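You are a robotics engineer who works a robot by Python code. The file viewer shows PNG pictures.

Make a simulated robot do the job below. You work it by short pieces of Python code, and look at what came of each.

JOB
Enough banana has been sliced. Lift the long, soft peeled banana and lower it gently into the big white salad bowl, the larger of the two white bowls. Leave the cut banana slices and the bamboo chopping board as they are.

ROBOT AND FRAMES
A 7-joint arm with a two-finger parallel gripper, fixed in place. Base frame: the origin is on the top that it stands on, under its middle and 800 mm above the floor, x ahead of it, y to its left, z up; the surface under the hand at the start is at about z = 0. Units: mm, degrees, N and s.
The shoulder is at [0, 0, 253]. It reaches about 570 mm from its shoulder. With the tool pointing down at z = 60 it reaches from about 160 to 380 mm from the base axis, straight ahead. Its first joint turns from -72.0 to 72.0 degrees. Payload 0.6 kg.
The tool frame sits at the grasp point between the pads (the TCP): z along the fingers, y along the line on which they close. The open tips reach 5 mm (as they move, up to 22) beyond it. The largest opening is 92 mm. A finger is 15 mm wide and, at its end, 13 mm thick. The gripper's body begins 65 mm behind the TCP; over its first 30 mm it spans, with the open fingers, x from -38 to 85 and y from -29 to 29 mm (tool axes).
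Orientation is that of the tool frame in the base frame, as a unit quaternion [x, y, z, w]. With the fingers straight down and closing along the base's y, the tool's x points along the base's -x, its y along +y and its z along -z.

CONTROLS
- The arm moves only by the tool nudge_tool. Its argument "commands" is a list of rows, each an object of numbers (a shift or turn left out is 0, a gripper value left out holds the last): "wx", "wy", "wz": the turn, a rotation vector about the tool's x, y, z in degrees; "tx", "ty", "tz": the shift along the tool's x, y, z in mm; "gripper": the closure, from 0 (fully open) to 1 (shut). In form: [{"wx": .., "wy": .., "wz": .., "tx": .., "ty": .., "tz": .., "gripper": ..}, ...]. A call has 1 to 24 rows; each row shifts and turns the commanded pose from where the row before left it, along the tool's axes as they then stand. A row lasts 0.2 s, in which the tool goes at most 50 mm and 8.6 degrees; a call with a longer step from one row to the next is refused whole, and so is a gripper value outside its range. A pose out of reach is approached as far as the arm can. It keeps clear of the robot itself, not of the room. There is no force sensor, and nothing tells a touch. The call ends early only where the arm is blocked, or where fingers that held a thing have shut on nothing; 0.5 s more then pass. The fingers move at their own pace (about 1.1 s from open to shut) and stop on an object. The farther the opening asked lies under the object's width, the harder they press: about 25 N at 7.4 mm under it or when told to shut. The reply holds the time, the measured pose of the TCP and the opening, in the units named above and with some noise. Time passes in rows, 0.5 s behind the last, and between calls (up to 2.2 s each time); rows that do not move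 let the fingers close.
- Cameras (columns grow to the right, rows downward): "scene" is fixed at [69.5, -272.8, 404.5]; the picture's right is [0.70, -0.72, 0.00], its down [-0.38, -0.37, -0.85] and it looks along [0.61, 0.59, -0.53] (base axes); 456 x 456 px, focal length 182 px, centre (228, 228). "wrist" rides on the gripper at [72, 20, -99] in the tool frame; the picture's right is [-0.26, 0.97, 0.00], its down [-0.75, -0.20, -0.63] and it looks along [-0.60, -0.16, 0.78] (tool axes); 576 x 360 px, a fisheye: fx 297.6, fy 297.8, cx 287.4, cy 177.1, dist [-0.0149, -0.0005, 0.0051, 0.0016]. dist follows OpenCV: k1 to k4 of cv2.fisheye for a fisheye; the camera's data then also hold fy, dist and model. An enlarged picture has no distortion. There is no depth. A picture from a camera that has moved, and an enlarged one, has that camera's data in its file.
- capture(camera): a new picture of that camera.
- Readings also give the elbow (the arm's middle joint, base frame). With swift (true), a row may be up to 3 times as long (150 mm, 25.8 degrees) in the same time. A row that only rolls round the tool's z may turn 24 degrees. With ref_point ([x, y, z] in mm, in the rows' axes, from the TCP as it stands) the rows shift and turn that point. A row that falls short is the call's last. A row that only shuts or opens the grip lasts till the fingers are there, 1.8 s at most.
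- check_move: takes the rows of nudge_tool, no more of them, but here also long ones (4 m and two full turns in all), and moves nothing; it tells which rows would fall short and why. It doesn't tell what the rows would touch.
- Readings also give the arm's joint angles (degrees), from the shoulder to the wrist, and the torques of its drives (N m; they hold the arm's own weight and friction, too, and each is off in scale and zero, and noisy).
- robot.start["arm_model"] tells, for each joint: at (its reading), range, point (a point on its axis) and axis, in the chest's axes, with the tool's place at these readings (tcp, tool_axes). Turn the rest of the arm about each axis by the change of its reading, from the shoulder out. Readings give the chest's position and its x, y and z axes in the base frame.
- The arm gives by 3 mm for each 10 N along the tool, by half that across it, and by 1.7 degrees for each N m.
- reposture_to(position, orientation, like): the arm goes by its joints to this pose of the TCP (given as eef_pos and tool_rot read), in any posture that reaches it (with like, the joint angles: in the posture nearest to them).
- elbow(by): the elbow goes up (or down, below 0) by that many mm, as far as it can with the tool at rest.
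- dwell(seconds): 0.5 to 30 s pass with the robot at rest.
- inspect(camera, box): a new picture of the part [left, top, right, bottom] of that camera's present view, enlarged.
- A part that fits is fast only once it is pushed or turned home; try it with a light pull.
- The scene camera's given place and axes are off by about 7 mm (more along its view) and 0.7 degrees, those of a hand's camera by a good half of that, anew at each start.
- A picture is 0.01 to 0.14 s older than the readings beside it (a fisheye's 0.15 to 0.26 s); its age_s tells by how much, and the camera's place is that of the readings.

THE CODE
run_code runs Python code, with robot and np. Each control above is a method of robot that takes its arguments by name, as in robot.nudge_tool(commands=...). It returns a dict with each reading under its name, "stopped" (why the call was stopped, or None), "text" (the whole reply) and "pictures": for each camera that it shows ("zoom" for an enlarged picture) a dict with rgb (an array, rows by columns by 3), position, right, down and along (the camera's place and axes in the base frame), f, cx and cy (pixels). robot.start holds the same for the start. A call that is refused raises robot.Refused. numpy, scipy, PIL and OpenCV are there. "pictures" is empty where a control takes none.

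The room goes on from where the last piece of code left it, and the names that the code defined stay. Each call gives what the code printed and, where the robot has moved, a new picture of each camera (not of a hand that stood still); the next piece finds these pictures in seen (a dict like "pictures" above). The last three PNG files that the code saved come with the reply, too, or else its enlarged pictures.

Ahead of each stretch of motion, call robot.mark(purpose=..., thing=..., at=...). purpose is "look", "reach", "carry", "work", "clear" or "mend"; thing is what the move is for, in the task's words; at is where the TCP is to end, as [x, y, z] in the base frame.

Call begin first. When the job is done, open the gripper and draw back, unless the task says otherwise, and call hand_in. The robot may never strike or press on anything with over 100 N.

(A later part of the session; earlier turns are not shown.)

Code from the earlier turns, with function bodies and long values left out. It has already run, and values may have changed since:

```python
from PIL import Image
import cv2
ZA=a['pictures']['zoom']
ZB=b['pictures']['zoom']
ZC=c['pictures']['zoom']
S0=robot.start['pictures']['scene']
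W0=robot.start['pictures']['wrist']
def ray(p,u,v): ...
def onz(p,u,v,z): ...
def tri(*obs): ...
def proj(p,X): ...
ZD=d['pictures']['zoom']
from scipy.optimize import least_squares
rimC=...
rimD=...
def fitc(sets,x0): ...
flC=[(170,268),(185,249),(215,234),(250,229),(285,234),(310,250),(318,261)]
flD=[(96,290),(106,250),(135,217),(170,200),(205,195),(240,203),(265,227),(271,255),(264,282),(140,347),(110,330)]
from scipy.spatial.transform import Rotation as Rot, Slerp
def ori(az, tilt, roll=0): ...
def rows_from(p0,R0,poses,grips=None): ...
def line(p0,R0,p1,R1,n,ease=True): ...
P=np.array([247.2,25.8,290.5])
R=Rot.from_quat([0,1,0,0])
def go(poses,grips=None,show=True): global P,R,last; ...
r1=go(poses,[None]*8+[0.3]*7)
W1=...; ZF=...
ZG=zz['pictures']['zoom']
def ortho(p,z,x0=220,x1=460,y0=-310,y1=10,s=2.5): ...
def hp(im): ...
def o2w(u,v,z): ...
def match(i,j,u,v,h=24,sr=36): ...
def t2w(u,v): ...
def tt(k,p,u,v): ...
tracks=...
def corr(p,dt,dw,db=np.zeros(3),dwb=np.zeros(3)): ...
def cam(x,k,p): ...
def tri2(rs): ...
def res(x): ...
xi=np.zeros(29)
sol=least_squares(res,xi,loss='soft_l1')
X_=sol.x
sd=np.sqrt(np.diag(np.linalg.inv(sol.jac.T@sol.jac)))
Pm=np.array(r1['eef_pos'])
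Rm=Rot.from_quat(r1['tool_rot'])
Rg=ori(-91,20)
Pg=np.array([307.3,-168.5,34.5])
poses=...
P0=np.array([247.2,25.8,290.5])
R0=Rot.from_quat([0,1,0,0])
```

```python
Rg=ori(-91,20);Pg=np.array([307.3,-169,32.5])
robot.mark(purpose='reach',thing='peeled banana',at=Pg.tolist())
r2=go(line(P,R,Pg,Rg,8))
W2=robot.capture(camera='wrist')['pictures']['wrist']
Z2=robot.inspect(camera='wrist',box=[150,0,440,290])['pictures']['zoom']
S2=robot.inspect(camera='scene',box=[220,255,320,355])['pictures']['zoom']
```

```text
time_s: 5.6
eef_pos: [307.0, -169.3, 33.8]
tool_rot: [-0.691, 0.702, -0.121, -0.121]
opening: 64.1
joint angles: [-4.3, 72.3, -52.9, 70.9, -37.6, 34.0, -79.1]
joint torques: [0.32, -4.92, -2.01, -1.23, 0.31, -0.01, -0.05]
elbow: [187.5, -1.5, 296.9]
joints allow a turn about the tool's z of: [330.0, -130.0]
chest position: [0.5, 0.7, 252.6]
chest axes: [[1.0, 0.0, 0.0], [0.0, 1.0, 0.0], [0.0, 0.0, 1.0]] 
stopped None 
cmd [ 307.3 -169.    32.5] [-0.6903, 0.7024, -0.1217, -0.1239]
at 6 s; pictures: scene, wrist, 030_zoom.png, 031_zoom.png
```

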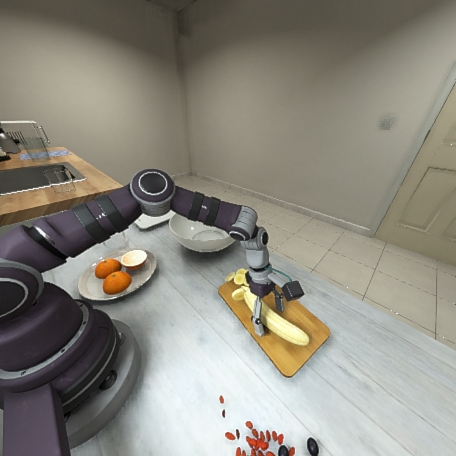

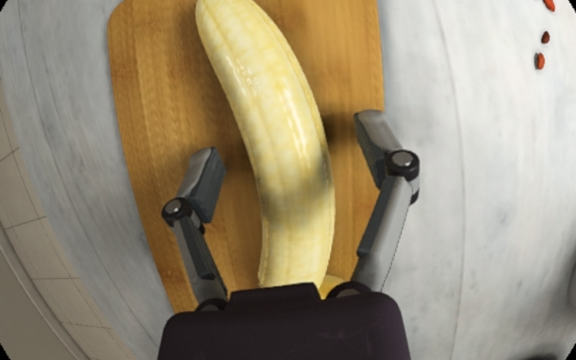

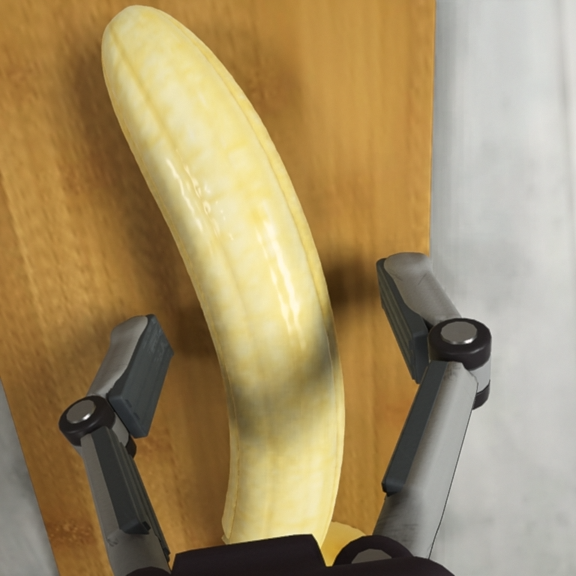

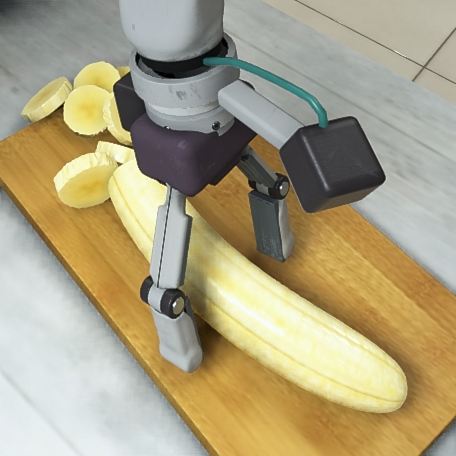

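```python
Z2b=robot.inspect(camera='wrist',box=[90,0,400,310])['pictures']['zoom']
qa=cam(X_,'w1',ZG);qb=cam(X_,'w',Z2b)
O=[ortho(qa,8),ortho(qb,8)];H=[hp(o) for o in O]
for (u,v) in [(405,632),(380,560),(350,580),(370,670),(115,585),(330,690),(390,600),(140,585),(335,640),(335,555),(150,470)]:
    l,m=match(0,1,u,v,h=14,sr=14);print((u,v),l,round(m,2))
    if m>0.85: tracks.append(('b',[('w1',ZG,proj(qa,o2w(u,v,8))[0]),('w2',Z2b,proj(qb,o2w(*l,8))[0])]))
def cam(x,k,p):
    if k=='s': return corr(p,x[6:9],x[9:12])
    if k=='w': return corr(p,x[0:3],x[3:6])
    i={'w0':13,'w1':19,'w2':29}[k];return corr(p,x[0:3],x[3:6],x[i:i+3],x[i+3:i+6])
sol=least_squares(lambda x:np.r_[res(x),x[29:32]/0.5,x[32:35]/0.15],np.r_[X_[:29],np.zeros(6)],loss='soft_l1');X_=sol.x
print(X_,np.sqrt(np.diag(np.linalg.inv(sol.jac.T@sol.jac))),sep='\n')
ims=[]
for k,p in (('w0',ZB),('w1',ZG),('w2',Z2b),('s',ZA)):
    q=cam(X_,k,p);im=ortho(q,25,x0=265,x1=350,y0=-270,y1=-90,s=5);ims.append(im)
    for yy in (-165,-175,-185,-200):
        v=int((-90-yy)*5);g=np.gradient(im[v-2:v+3].astype(float).mean(0)[:,1:].sum(1))
        l=80+np.argmax(g[80:145]);r_=275+np.argmin(g[275:325])
        o=q['position'];al=np.arctan2(265+l/5-o[0],o[2]-25);ar=np.arctan2(265+r_/5-o[0],o[2]-25);am=(al+ar)/2
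        print(k,yy,'centre %.1f dia %.1f'%(o[0]+np.tan(am)*(o[2]-25),2*(o[2]-25)/np.cos(am)*np.sin((ar-al)/2)))
Image.fromarray(np.hstack(ims)).save('ortho.png')
```

```text
(405, 632) (410, 625) 0.99
(380, 560) (385, 552) 0.99
(350, 580) (354, 572) 0.99
(370, 670) (374, 663) 0.99
(115, 585) (116, 574) 0.9
(330, 690) (328, 700) 0.97
(390, 600) (395, 592) 0.99
(140, 585) (141, 576) 0.97
(335, 640) (339, 633) 0.96
(335, 555) (339, 546) 0.92
(150, 470) (153, 456) 0.71
[  0.54   3.56  -0.22  -0.01  -0.02   0.02   0.5   -1.78  11.01  -0.26
  -0.3   -0.78   8.32   0.06  -0.11  -0.19  -0.04   0.11   0.07   0.05
   0.73   1.12   0.55  -0.03  -0.58 409.38 156.53 100.76 124.99  -0.14
  -0.43  -0.28  -0.06   0.09   0.08]
[1.31 1.24 1.5  0.2  0.19 0.24 2.2  2.03 2.39 0.19 0.26 0.24 0.99 0.5
 0.52 0.54 0.1  0.16 0.12 0.44 1.01 0.72 0.27 0.1  0.16 2.12 1.62 1.71
 0.83 0.46 0.72 0.57 0.16 0.17 0.16]
w0 -165 centre 307.0 dia 35.3
w0 -175 centre 306.5 dia 34.7
w0 -185 centre 306.8 dia 34.5
w0 -200 centre 308.2 dia 33.7
w1 -165 centre 306.7 dia 34.9
w1 -175 centre 306.5 dia 34.9
w1 -185 centre 306.8 dia 35.1
w1 -200 centre 308.3 dia 34.9
w2 -165 centre 308.1 dia 32.1
w2 -175 centre 306.4 dia 34.9
w2 -185 centre 306.7 dia 35.0
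w2 -200 centre 308.3 dia 34.6
s -165 centre 306.7 dia 34.4
s -175 centre 306.1 dia 34.4
s -185 centre 306.4 dia 34.6
s -200 centre 307.8 dia 34.5
at 6 s; pictures: ortho.png
```

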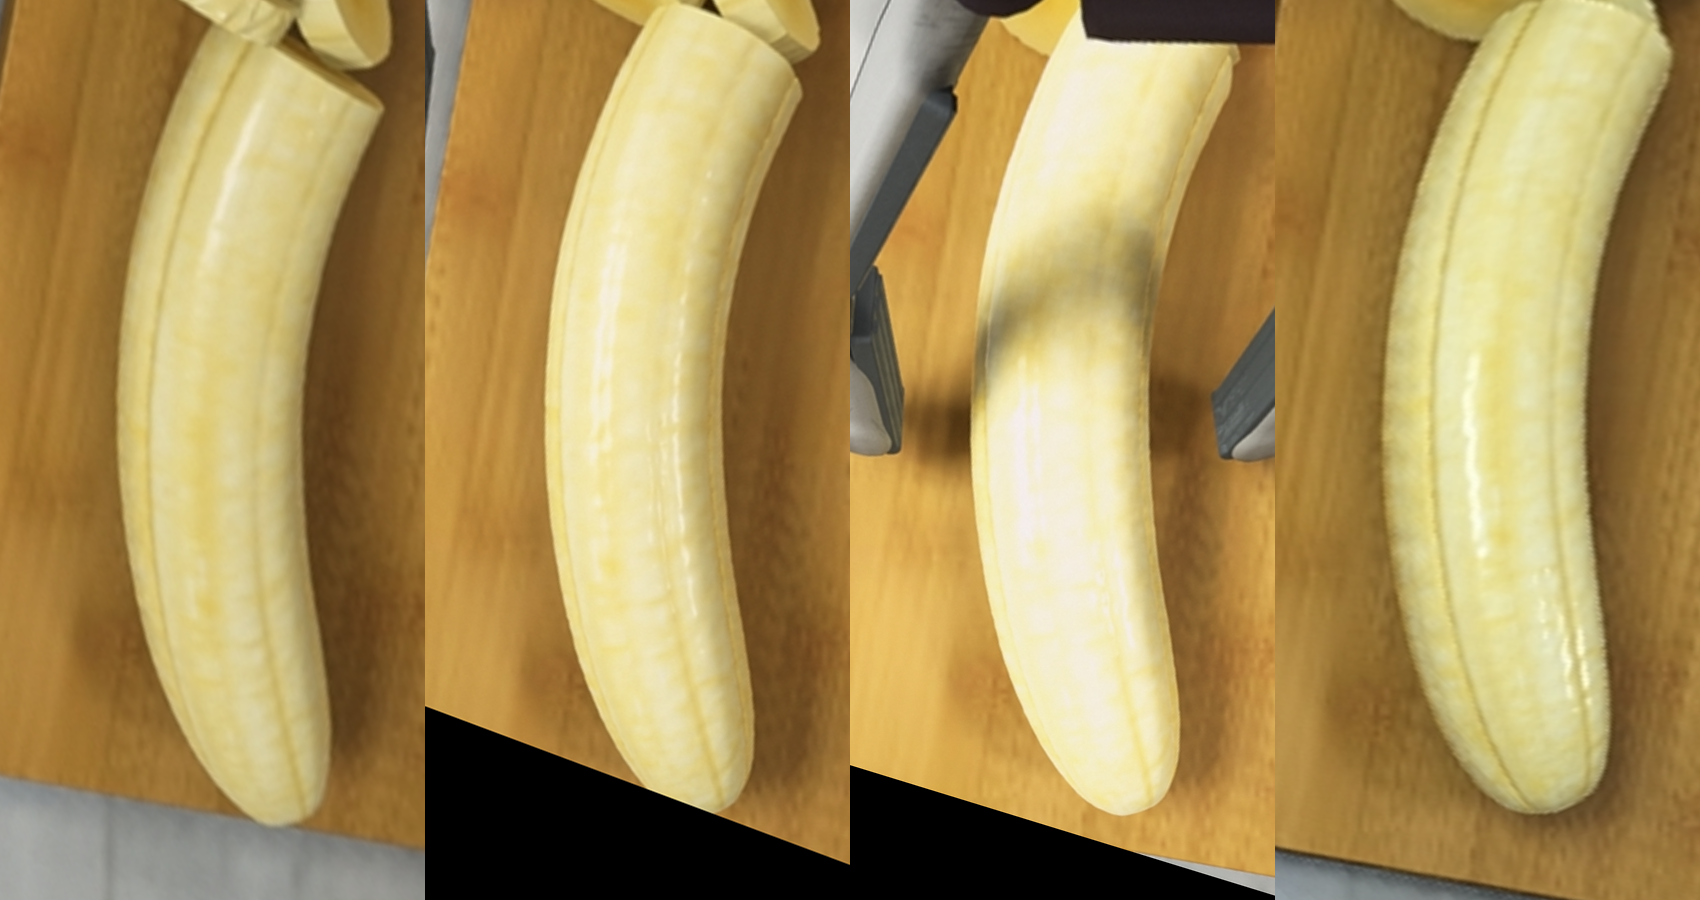

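```python
G=1-32.3/92
r3=robot.nudge_tool(commands=[{'gripper':G},{}]);print(r3['text'],r3['stopped'])
Z3=robot.inspect(camera='wrist',box=[150,0,440,290])['pictures']['zoom']
S3=robot.inspect(camera='scene',box=[220,255,320,355])['pictures']['zoom']
```

```text
time_s: 6.8
eef_pos: [306.9, -169.4, 33.9]
tool_rot: [-0.692, 0.701, -0.121, -0.126]
opening: 33.3
joint angles: [-4.4, 72.5, -52.9, 70.5, -37.4, 34.6, -78.9]
joint torques: [0.04, -5.21, -1.84, -1.46, 0.31, -0.02, 0.0]
elbow: [187.0, -1.9, 298.5]
joints allow a turn about the tool's z of: [330.0, -130.0]
chest position: [0.5, 0.7, 252.6]
chest axes: [[1.0, 0.0, 0.0], [0.0, 1.0, 0.0], [0.0, 0.0, 1.0]] None
at 7 s; pictures: scene, wrist, 035_zoom.png, 036_zoom.png
```

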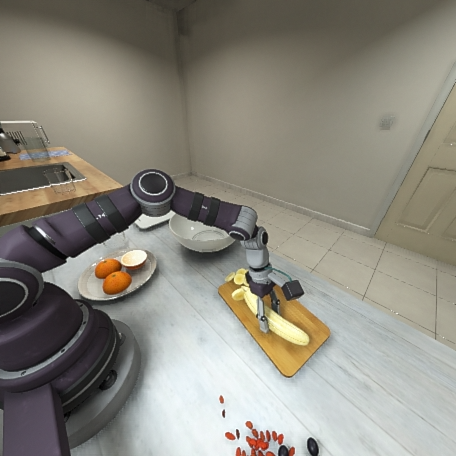

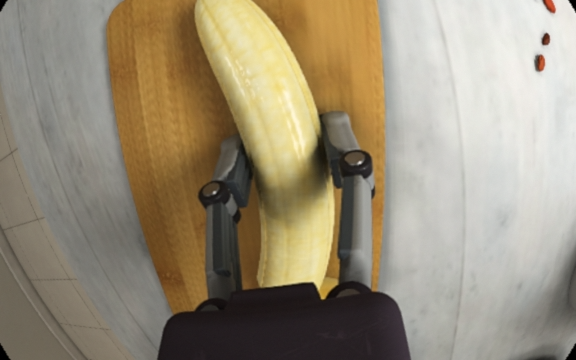

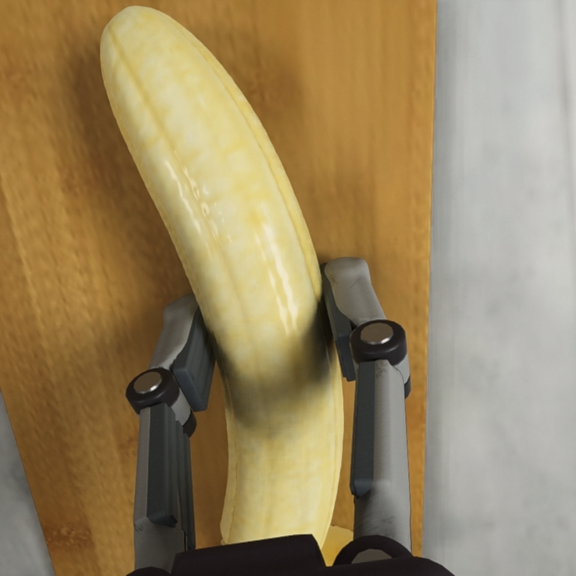

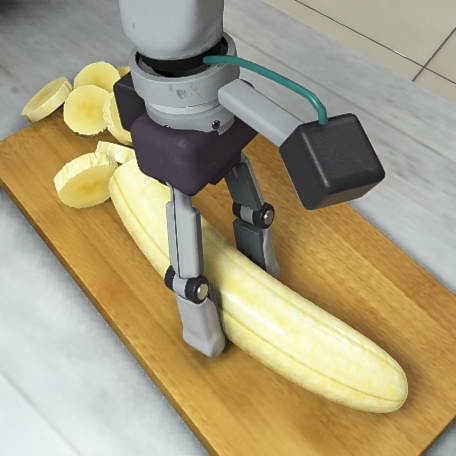

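```python
away=np.array([-0.45,-0.89,0])
poses=[(Pg+away*a_+[0,0,h],Rg) for a_,h in ((1.5,2),(4.5,6),(8,12),(11,21),(12,33),(12,46),(12,56))]
robot.mark(purpose='carry',thing='peeled banana',at=[405,153,45])
r4=go(poses)
Z4=robot.inspect(camera='wrist',box=[150,0,440,290])['pictures']['zoom']
S4=robot.inspect(camera='scene',box=[205,240,345,380])['pictures']['zoom']
```

```text
time_s: 8.7
eef_pos: [302.6, -179.7, 90.1]
tool_rot: [-0.692, 0.701, -0.121, -0.126]
opening: 32.6
joint angles: [-4.0, 62.5, -56.7, 72.0, -41.9, 41.8, -82.3]
joint torques: [-0.36, -5.99, -2.18, -1.4, 0.3, 0.13, -0.01]
elbow: [173.9, -7.5, 329.6]
joints allow a turn about the tool's z of: [330.0, -120.0]
chest position: [0.5, 0.7, 252.6]
chest axes: [[1.0, 0.0, 0.0], [0.0, 1.0, 0.0], [0.0, 0.0, 1.0]] 
stopped None 
cmd [ 301.9  -179.68   88.5 ] [0.6903, -0.7024, 0.1217, 0.1239]
at 9 s; pictures: scene, wrist, 040_zoom.png, 041_zoom.png
```

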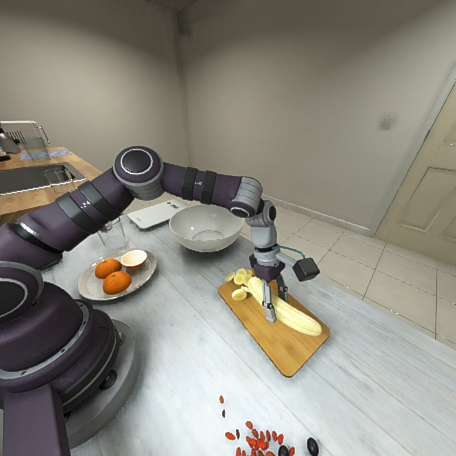

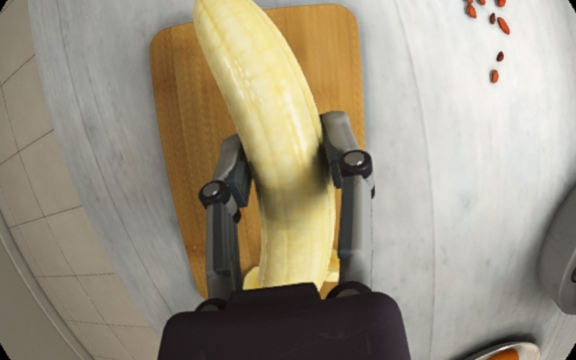

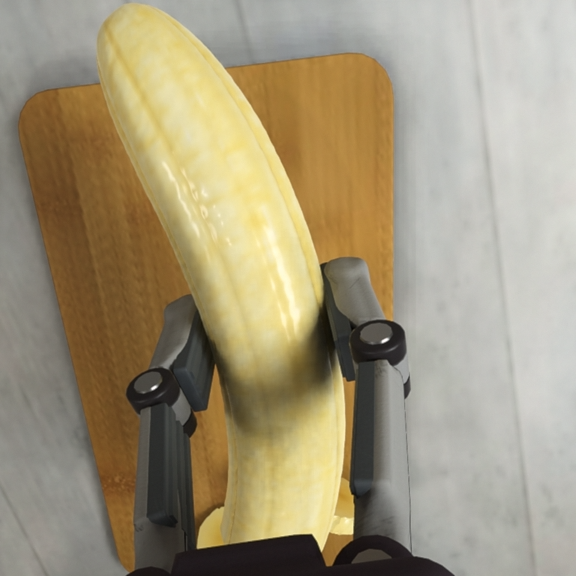

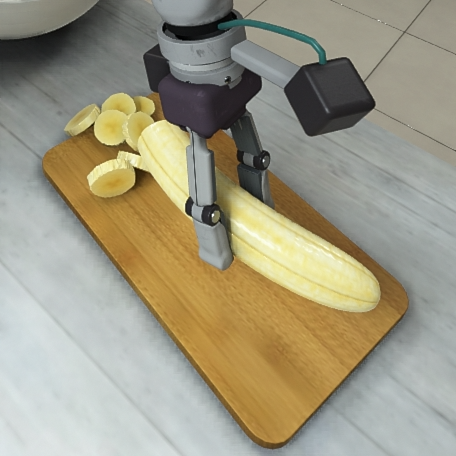

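```python
Bc=np.array([409.4,156.5])
ban_w=np.array([[326,-101,25],[316,-122,25],[309,-146,25],[306.6,-172,25],[308.3,-200,25],[313,-222,25],[319,-240,25]])
ban_t=Rg.inv().apply(ban_w-np.array([307,-169.3,33.8]))
Pe=np.array([407,146,120.]);C=[P.copy(),np.array([305,-175,190.]),np.array([402,135,210.]),Pe]
n=20;ts=np.arange(1,n+1)/n;ts=0.7*ts+0.3*(3*ts**2-2*ts**3)
poses=[]
for t in ts:
    p=(1-t)**3*C[0]+3*t*(1-t)**2*C[1]+3*t*t*(1-t)*C[2]+t**3*C[3]
    Q=ori(-91+91*(3*t*t-2*t**3),20);poses.append((p,Q))
    B=p+Q.apply(ban_t);cl=np.hypot(np.linalg.norm(B[:,:2]-Bc,axis=1)-125,B[:,2]-101).min()-18
    print(p,round(cl))
rw=rows_from(P,R,poses);print(max(np.linalg.norm([r['wx'],r['wy'],r['wz']]) for r in rw),max(np.linalg.norm([r['tx'],r['ty'],r['tz']]) for r in rw))
print(robot.check_move(commands=rw)['text'])
```

```text
[ 302.63 -177.92   99.48] 138
[ 304.27 -173.24  110.86] 132
[ 306.98 -165.17  122.26] 125
[ 310.82 -153.46  133.32] 115
[ 315.8  -138.07  143.71] 103
[ 321.87 -119.19  153.12] 89
[328.9  -97.22 161.27] 77
[336.71 -72.72 167.93] 65
[345.08 -46.44 172.9 ] 57
[353.74 -19.21 176.06] 52
[362.42   8.08 177.33] 50
[370.84  34.55 176.68] 49
[378.74  59.35 174.16] 47
[385.89  81.74 169.87] 49
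[392.12 101.12 163.97] 50
[397.28 117.09 156.69] 48
[401.31 129.44 148.31] 45
[404.22 138.19 139.15] 41
[406.07 143.56 129.58] 39
[407. 146. 120.] 37
7.804047808167417 28.750104868597763
every row is in reach
at 9 s; pictures: scene, wrist
```

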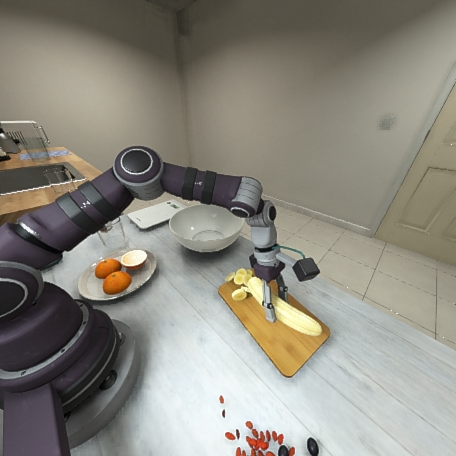

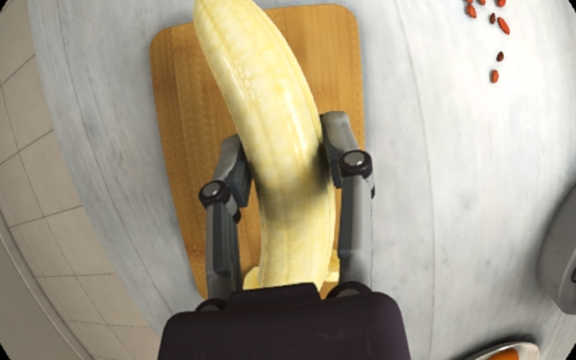

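```python
robot.mark(purpose='carry',thing='peeled banana',at=[407,146,45])
r5=go(poses)
W5=robot.capture(camera='wrist')['pictures']['wrist']
Z5=robot.inspect(camera='wrist',box=[150,0,440,290])['pictures']['zoom']
Z5b=robot.inspect(camera='wrist',box=[170,0,400,230])['pictures']['zoom']
S5=robot.inspect(camera='scene',box=[155,160,255,260])['pictures']['zoom']
```

```text
time_s: 13.2
eef_pos: [407.0, 146.7, 118.8]
tool_rot: [0.985, 0.001, 0.175, -0.001]
opening: 32.6
joint angles: [-22.8, 73.7, -21.2, 19.3, -33.2, 64.5, -127.2]
joint torques: [0.45, -7.48, 0.03, -2.94, 0.31, -0.11, -0.03]
elbow: [174.6, 65.2, 287.0]
joints allow a turn about the tool's z of: [360.0, -40.0]
chest position: [0.5, 0.7, 252.6]
chest axes: [[1.0, 0.0, 0.0], [0.0, 1.0, 0.0], [0.0, 0.0, 1.0]] 
stopped None 
cmd [407. 146. 120.] [0.9848, 0.0, 0.1736, 0.0]
at 13 s; pictures: scene, wrist, 048_zoom.png, 049_zoom.png, 050_zoom.png
```

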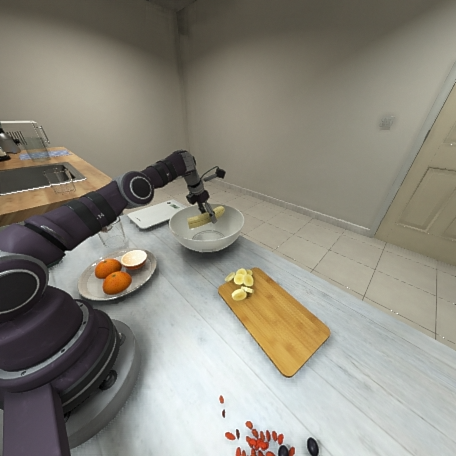

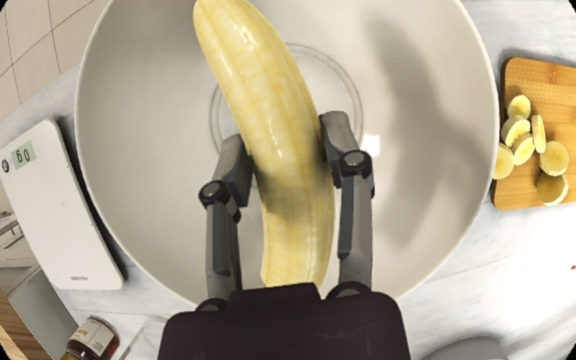

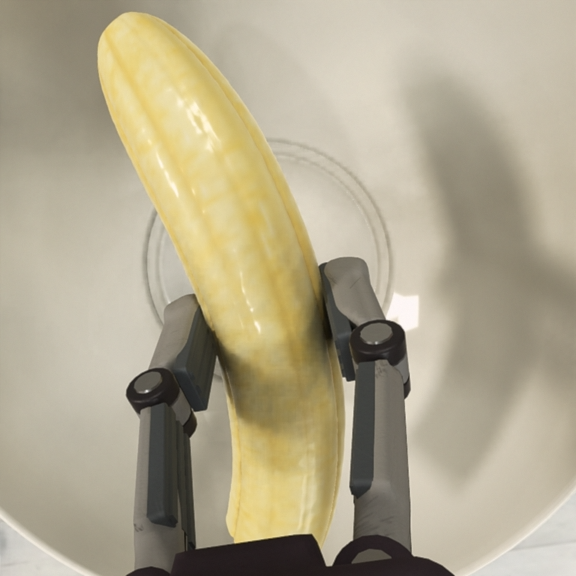

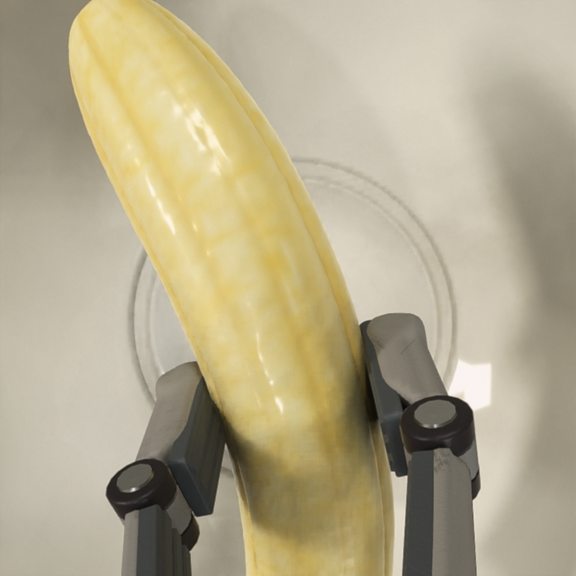

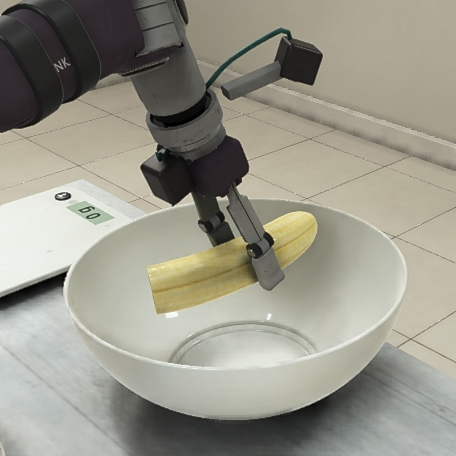

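```python
q5=cam(X_,'w',W5);q5b=cam(X_,'w',Z5b);qs=cam(X_,'s',ZC);qd=cam(X_,'w0',ZD)
rim5=[(96,0),(80,50),(75,110),(80,170),(100,225),(135,268),(190,304),(400,297),(445,260),(480,210),(498,150),(497,90),(483,40),(461,0)]
fl5=[(295,157),(340,165),(385,188),(425,228),(450,275),(458,320),(454,360),(145,250),(132,290),(130,330),(138,370)]
print('rim',fitc([(qs,rimC),(qd,rimD),(q5,rim5)],[409,156,100,125]))
print('ring',fitc([(qs,flC),(qd,flD),(q5b,fl5)],[409,156,10,60]))
print('ring',fitc([(qs,flC),(q5b,fl5)],[409,156,10,60]),fitc([(qd,flD),(q5b,fl5)],[409,156,10,60]))
# outer profile from the silhouette: for each height, the smallest radius that any outline ray has
sil=[(66,215),(75,240),(90,263),(110,284),(135,302),(165,317),(200,327),(240,329),(280,323),(315,310),(345,292),(370,268),(390,240),(402,212)]
for z in (0,5,10,15,20,25,30,40,50,60,80,95):
    print(z,round(min(np.linalg.norm(onz(qs,u,v,z)[:2]-Bc) for u,v in sil),1))
# banana's ends now
s5=cam(X_,'s',S5);z5=cam(X_,'w',Z5)
print('tip',tri((s5,317,222),(z5,112,22)))
for u,v in ((147,267),(157,315),(152,291)):
    o,d=ray(s5,u,v);print('cut end',o+d*(166-o[1])/d[1])
for u,v,yy in ((205,251,150),(215,299,150),(290,213,153),(303,252,153)):
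    o,d=ray(s5,u,v);print((u,v),o+d*(yy-o[1])/d[1])
im=cv2.resize(S5['rgb'],(912,912),interpolation=cv2.INTER_CUBIC)
Bn=np.array(r5['eef_pos'])+Rot.from_quat(r5['tool_rot']).apply(ban_t)
for Xb,uv in zip(Bn,proj(s5,Bn)):
    cv2.circle(im,tuple((uv*2).astype(int)),int(2*17*s5['f']/((Xb-s5['position'])@s5['along'])),(255,0,0),1)
Image.fromarray(im).save('ov.png')
```

```text
rim (array([411.66, 158.41,  99.03, 126.02]), np.float64(1.391545883495768))
ring (array([409.05, 157.17,  15.94,  60.37]), np.float64(0.6293827053961148))
ring (array([410.04, 156.86,  16.81,  59.5 ]), np.float64(0.3019911348918455)) (array([409.52, 157.53,  13.64,  60.56]), np.float64(0.3675771202658486))
0 51.6
5 57.6
10 63.7
15 69.7
20 75.7
25 81.4
30 87.2
40 97.3
50 105.2
60 110.8
80 120.2
95 123.4
tip (array([493. , 164.1, 107.4]), [3.1, 3.1])
cut end [338.49 166.   126.22]
cut end [341.62 166.    86.4 ]
cut end [340.02 166.   106.71]
(205, 251) [375.63 150.   130.7 ]
(215, 299) [380.88 150.    89.77]
(290, 213) [458.04 153.   131.1 ]
(303, 252) [470.94 153.    93.18]
at 13 s; pictures: ov.png
```

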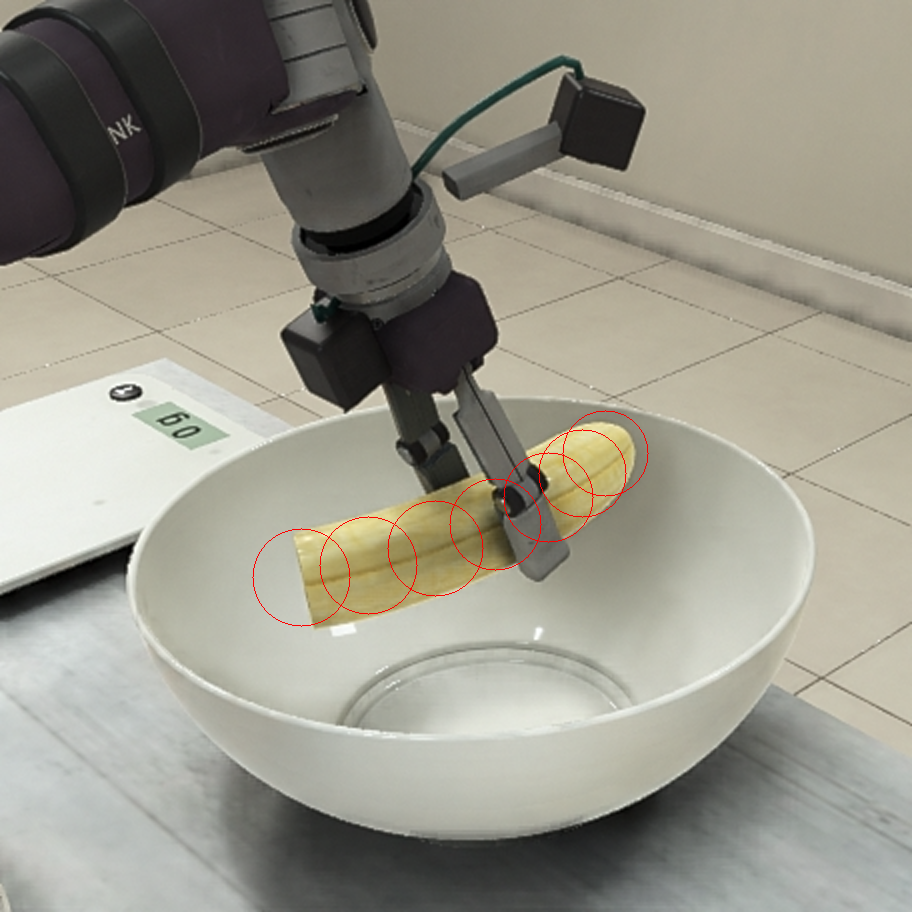

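```python
Rb=ori(0,20)
zs=[114,104,92,80,70,62,56.5,53,50.5,48.7,47.2]
poses=[(np.array([407+1.2*min(1,(i+1)/5),146+0.5*min(1,(i+1)/5),z]),Rb) for i,z in enumerate(zs)]
robot.mark(purpose='carry',thing='peeled banana',at=[408.2,146.5,47])
r6=go(poses)
Z6=robot.inspect(camera='wrist',box=[150,0,440,290])['pictures']['zoom']
S6=robot.inspect(camera='scene',box=[155,160,255,260])['pictures']['zoom']
```

```text
time_s: 15.7
eef_pos: [409.1, 147.3, 47.6]
tool_rot: [0.985, 0.001, 0.175, -0.001]
opening: 32.6
joint angles: [-23.6, 85.2, -26.1, 18.4, -30.3, 53.4, -126.4]
joint torques: [0.25, -6.51, -0.15, -2.69, 0.31, -0.14, -0.03]
elbow: [179.2, 67.3, 247.7]
joints allow a turn about the tool's z of: [360.0, -50.0]
chest position: [0.5, 0.7, 252.6]
chest axes: [[1.0, 0.0, 0.0], [0.0, 1.0, 0.0], [0.0, 0.0, 1.0]] 
stopped None 
cmd [408.2 146.5  47.2] [0.9848, 0.0, 0.1736, 0.0]
at 16 s; pictures: scene, wrist, 054_zoom.png, 055_zoom.png
```

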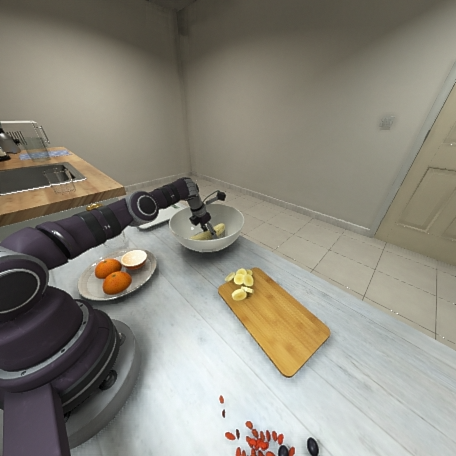

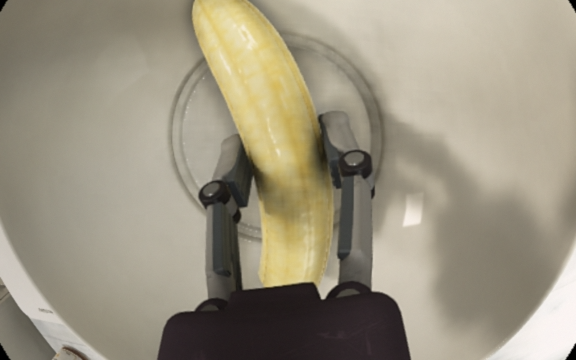

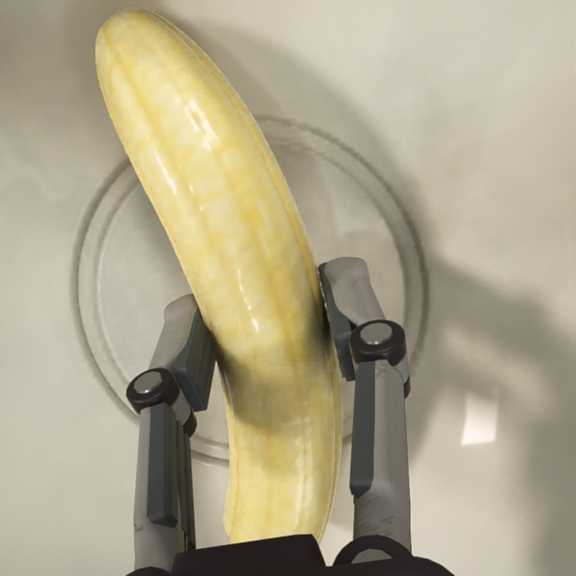

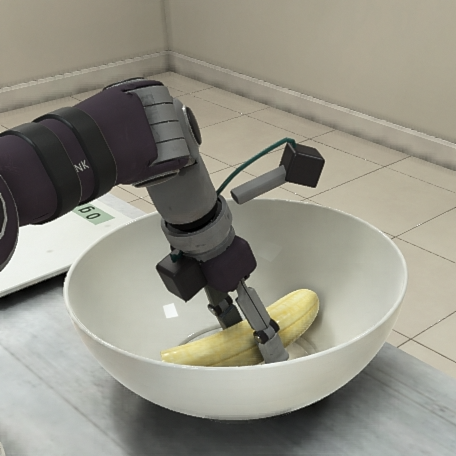

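```python
def shift(A,B,u,v,h=22,sr=10):
    a_=hp(A['rgb']);b_=hp(B['rgb'])
    m=cv2.matchTemplate(b_[max(v-h-sr,0):v+h+sr+1,u-h-sr:u+h+sr+1],a_[v-h:v+h+1,u-h:u+h+1],cv2.TM_CCOEFF_NORMED);_,mx,_,l=cv2.minMaxLoc(m)
    return (l[0]-sr,l[1]+max(v-h-sr,0)+h-v),round(mx,2)
for u,v in ((125,35),(160,80),(235,200),(270,270),(285,490),(245,500),(320,500),(375,335),(150,385)):
    print((u,v),shift(Z3,Z5,u,v),shift(Z5,Z6,u,v))
z6=cam(X_,'w',Z6)
fl6=[(260,117),(310,128),(360,158),(400,202),(422,252),(428,295),(422,338),(125,160),(92,203),(75,255),(74,305),(88,358),(120,410),(215,462)]
print(fitc([(q5b,fl5),(z6,fl6)],[409,156,10,60]),fitc([(qs,flC),(z6,fl6)],[409,156,10,60]))
Image.fromarray(np.hstack([Z5['rgb'],Z6['rgb']])).save('cmp.png')
```

```text
(125, 35) ((-4, 6), 0.87) ((-3, 1), 0.7)
(160, 80) ((-5, 5), 0.82) ((-2, -3), 0.91)
(235, 200) ((-6, 2), 0.77) ((-2, -3), 0.96)
(270, 270) ((-7, -6), 0.47) ((-2, -2), 0.95)
(285, 490) ((-1, -7), 0.11) ((-4, 0), 0.91)
(245, 500) ((4, -3), 0.81) ((-3, 0), 0.61)
(320, 500) ((-10, -10), 0.25) ((-1, -6), 0.86)
(375, 335) ((-1, 0), 0.75) ((0, 0), 0.94)
(150, 385) ((0, 0), 0.69) ((0, 0), 0.99)
(array([411.42, 156.47,  24.81,  57.04]), np.float64(0.6845309748874212)) (array([410.22, 158.79,  15.59,  60.05]), np.float64(0.49335712326716064))
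at 16 s; pictures: cmp.png
```

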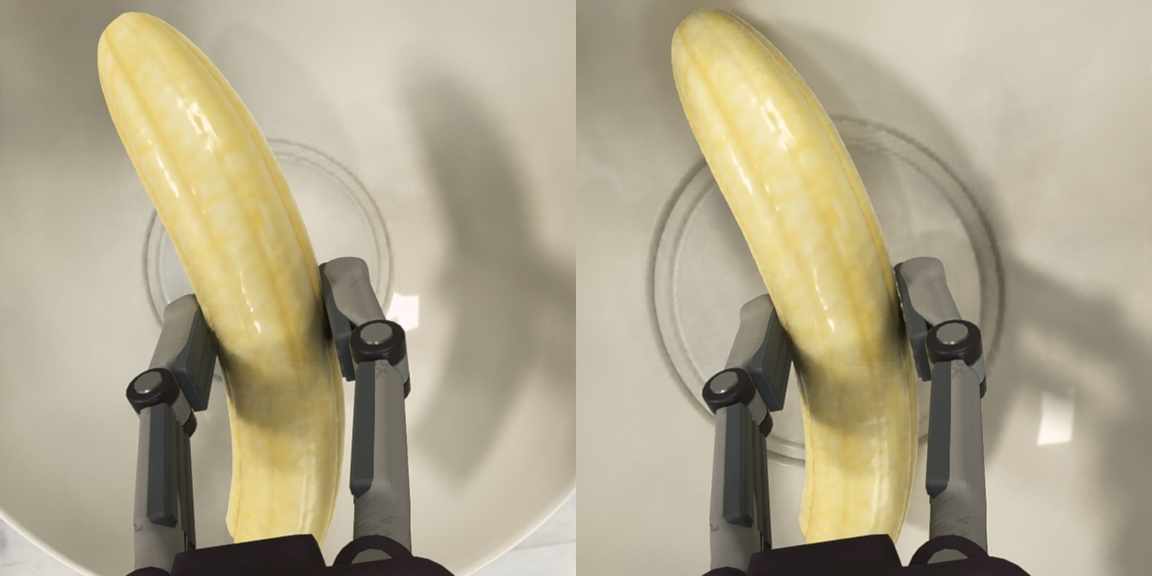

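```python
robot.mark(purpose='clear',thing='peeled banana',at=[355,135,210])
r7=robot.nudge_tool(commands=[{'gripper':1-w/92} for w in (36,41,60)]);print(r7['text'],r7['stopped'])
Z7=robot.inspect(camera='wrist',box=[150,0,440,290])['pictures']['zoom']
S7=robot.inspect(camera='scene',box=[155,160,255,260])['pictures']['zoom']
```

```text
time_s: 17.1
eef_pos: [409.1, 147.2, 47.5]
tool_rot: [0.985, 0.001, 0.175, -0.001]
opening: 59.9
joint angles: [-23.6, 85.2, -26.1, 18.3, -30.3, 53.4, -126.4]
joint torques: [0.04, -6.48, -0.2, -2.34, 0.21, -0.14, -0.02]
elbow: [179.2, 67.3, 247.7]
joints allow a turn about the tool's z of: [360.0, -50.0]
chest position: [0.5, 0.7, 252.6]
chest axes: [[1.0, 0.0, 0.0], [0.0, 1.0, 0.0], [0.0, 0.0, 1.0]] None
at 17 s; pictures: scene, wrist, 058_zoom.png, 059_zoom.png
```

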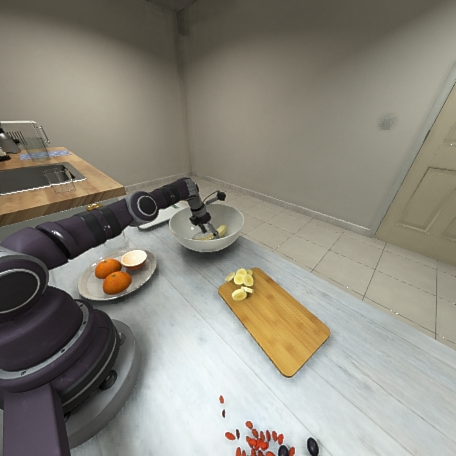

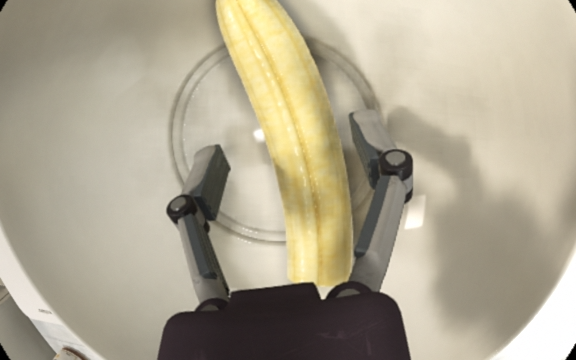

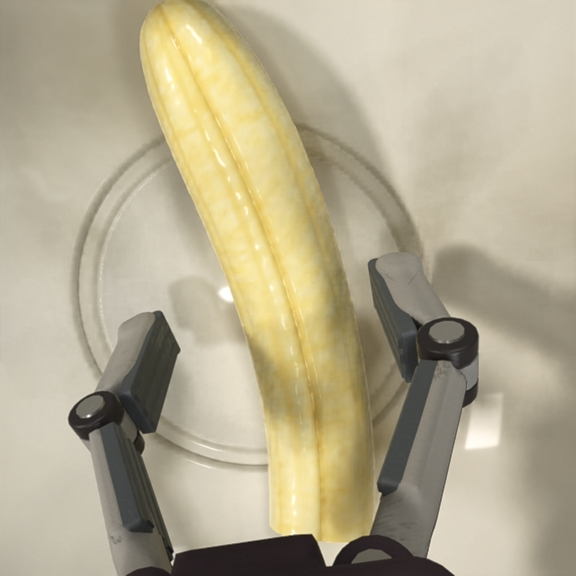

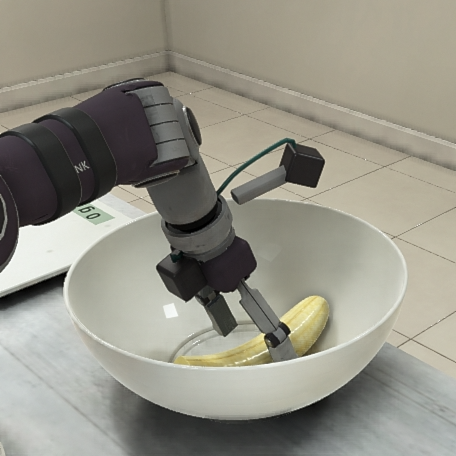

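```python
Pend=np.array([355,135,210.])
poses=line(P,R,Pend,Rb,9)
r8=go(poses,[0.1,0]+[None]*7)
Z8=robot.inspect(camera='wrist',box=[160,0,400,240])['pictures']['zoom']
S8=robot.inspect(camera='scene',box=[155,180,255,280])['pictures']['zoom']
S9=robot.inspect(camera='scene',box=[205,250,345,390])['pictures']['zoom']
Image.fromarray(np.vstack([np.hstack([ZC['rgb'],S8['rgb']]),np.hstack([ZA['rgb'],S9['rgb']])])).save('before_after.png')
Image.fromarray(Z8['rgb']).save('bowl_top.png')
```

```text
time_s: 19.4
eef_pos: [355.8, 134.3, 210.2]
tool_rot: [0.985, 0.001, 0.175, -0.001]
opening: 91.9
joint angles: [-30.0, 51.8, -44.7, 33.5, -75.1, 56.9, -96.2]
joint torques: [0.28, -5.83, -0.31, -1.87, 0.3, 0.05, -0.05]
elbow: [145.7, 67.2, 359.7]
joints allow a turn about the tool's z of: [360.0, -80.0]
chest position: [0.5, 0.7, 252.6]
chest axes: [[1.0, 0.0, 0.0], [0.0, 1.0, 0.0], [0.0, 0.0, 1.0]] 
stopped None 
cmd [355. 135. 210.] [0.9848, 0.0, 0.1736, 0.0]
at 19 s; pictures: scene, wrist, before_after.png, bowl_top.png
```

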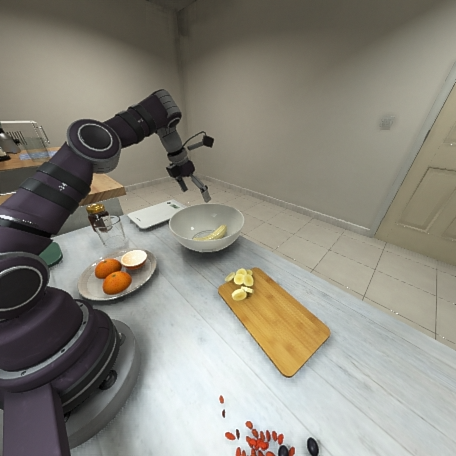

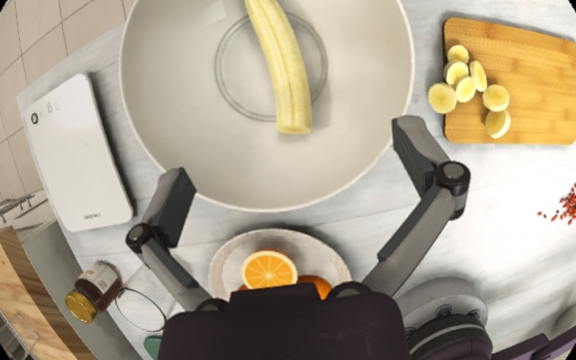

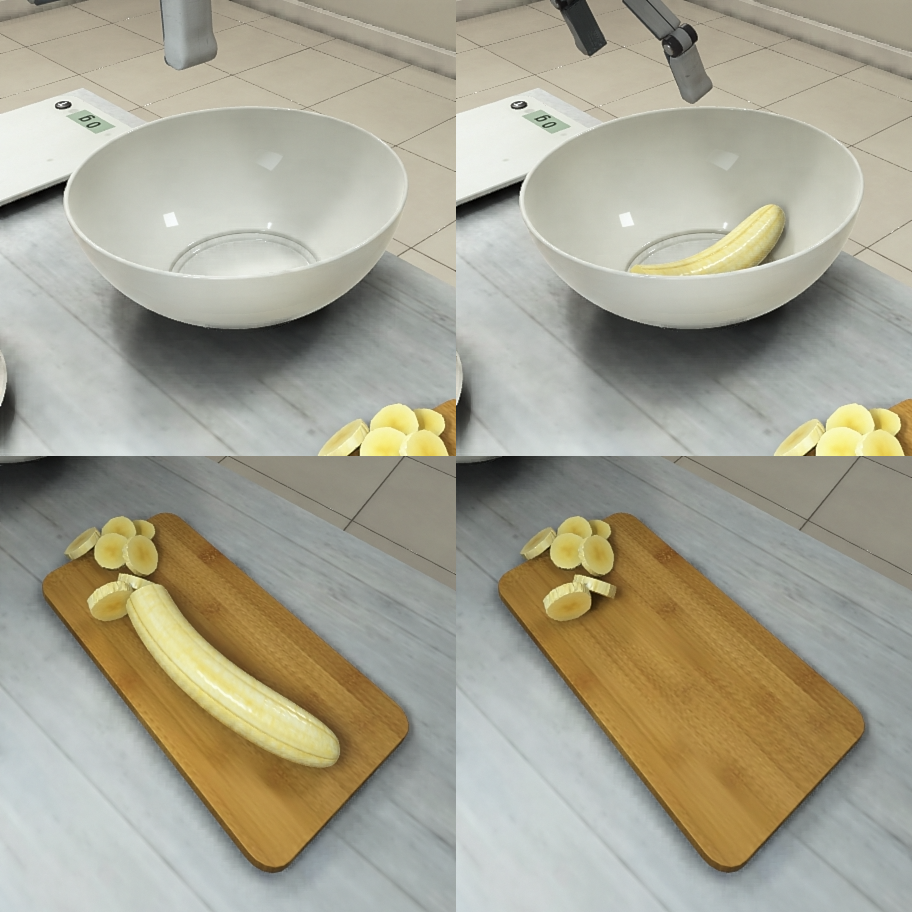

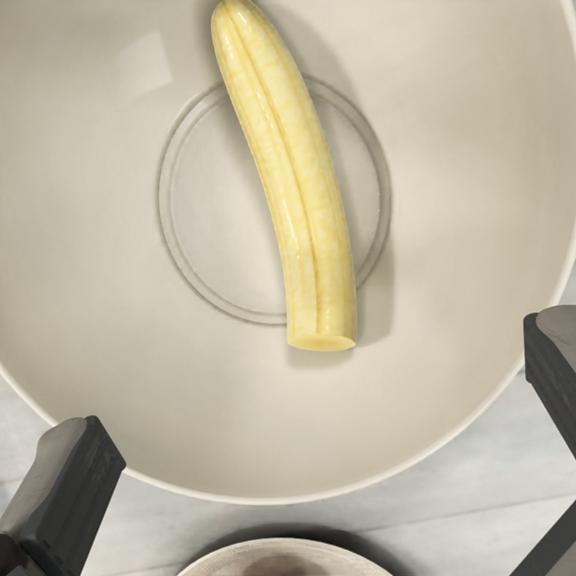

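Request:
hand_in()

```text
Handed in.
```

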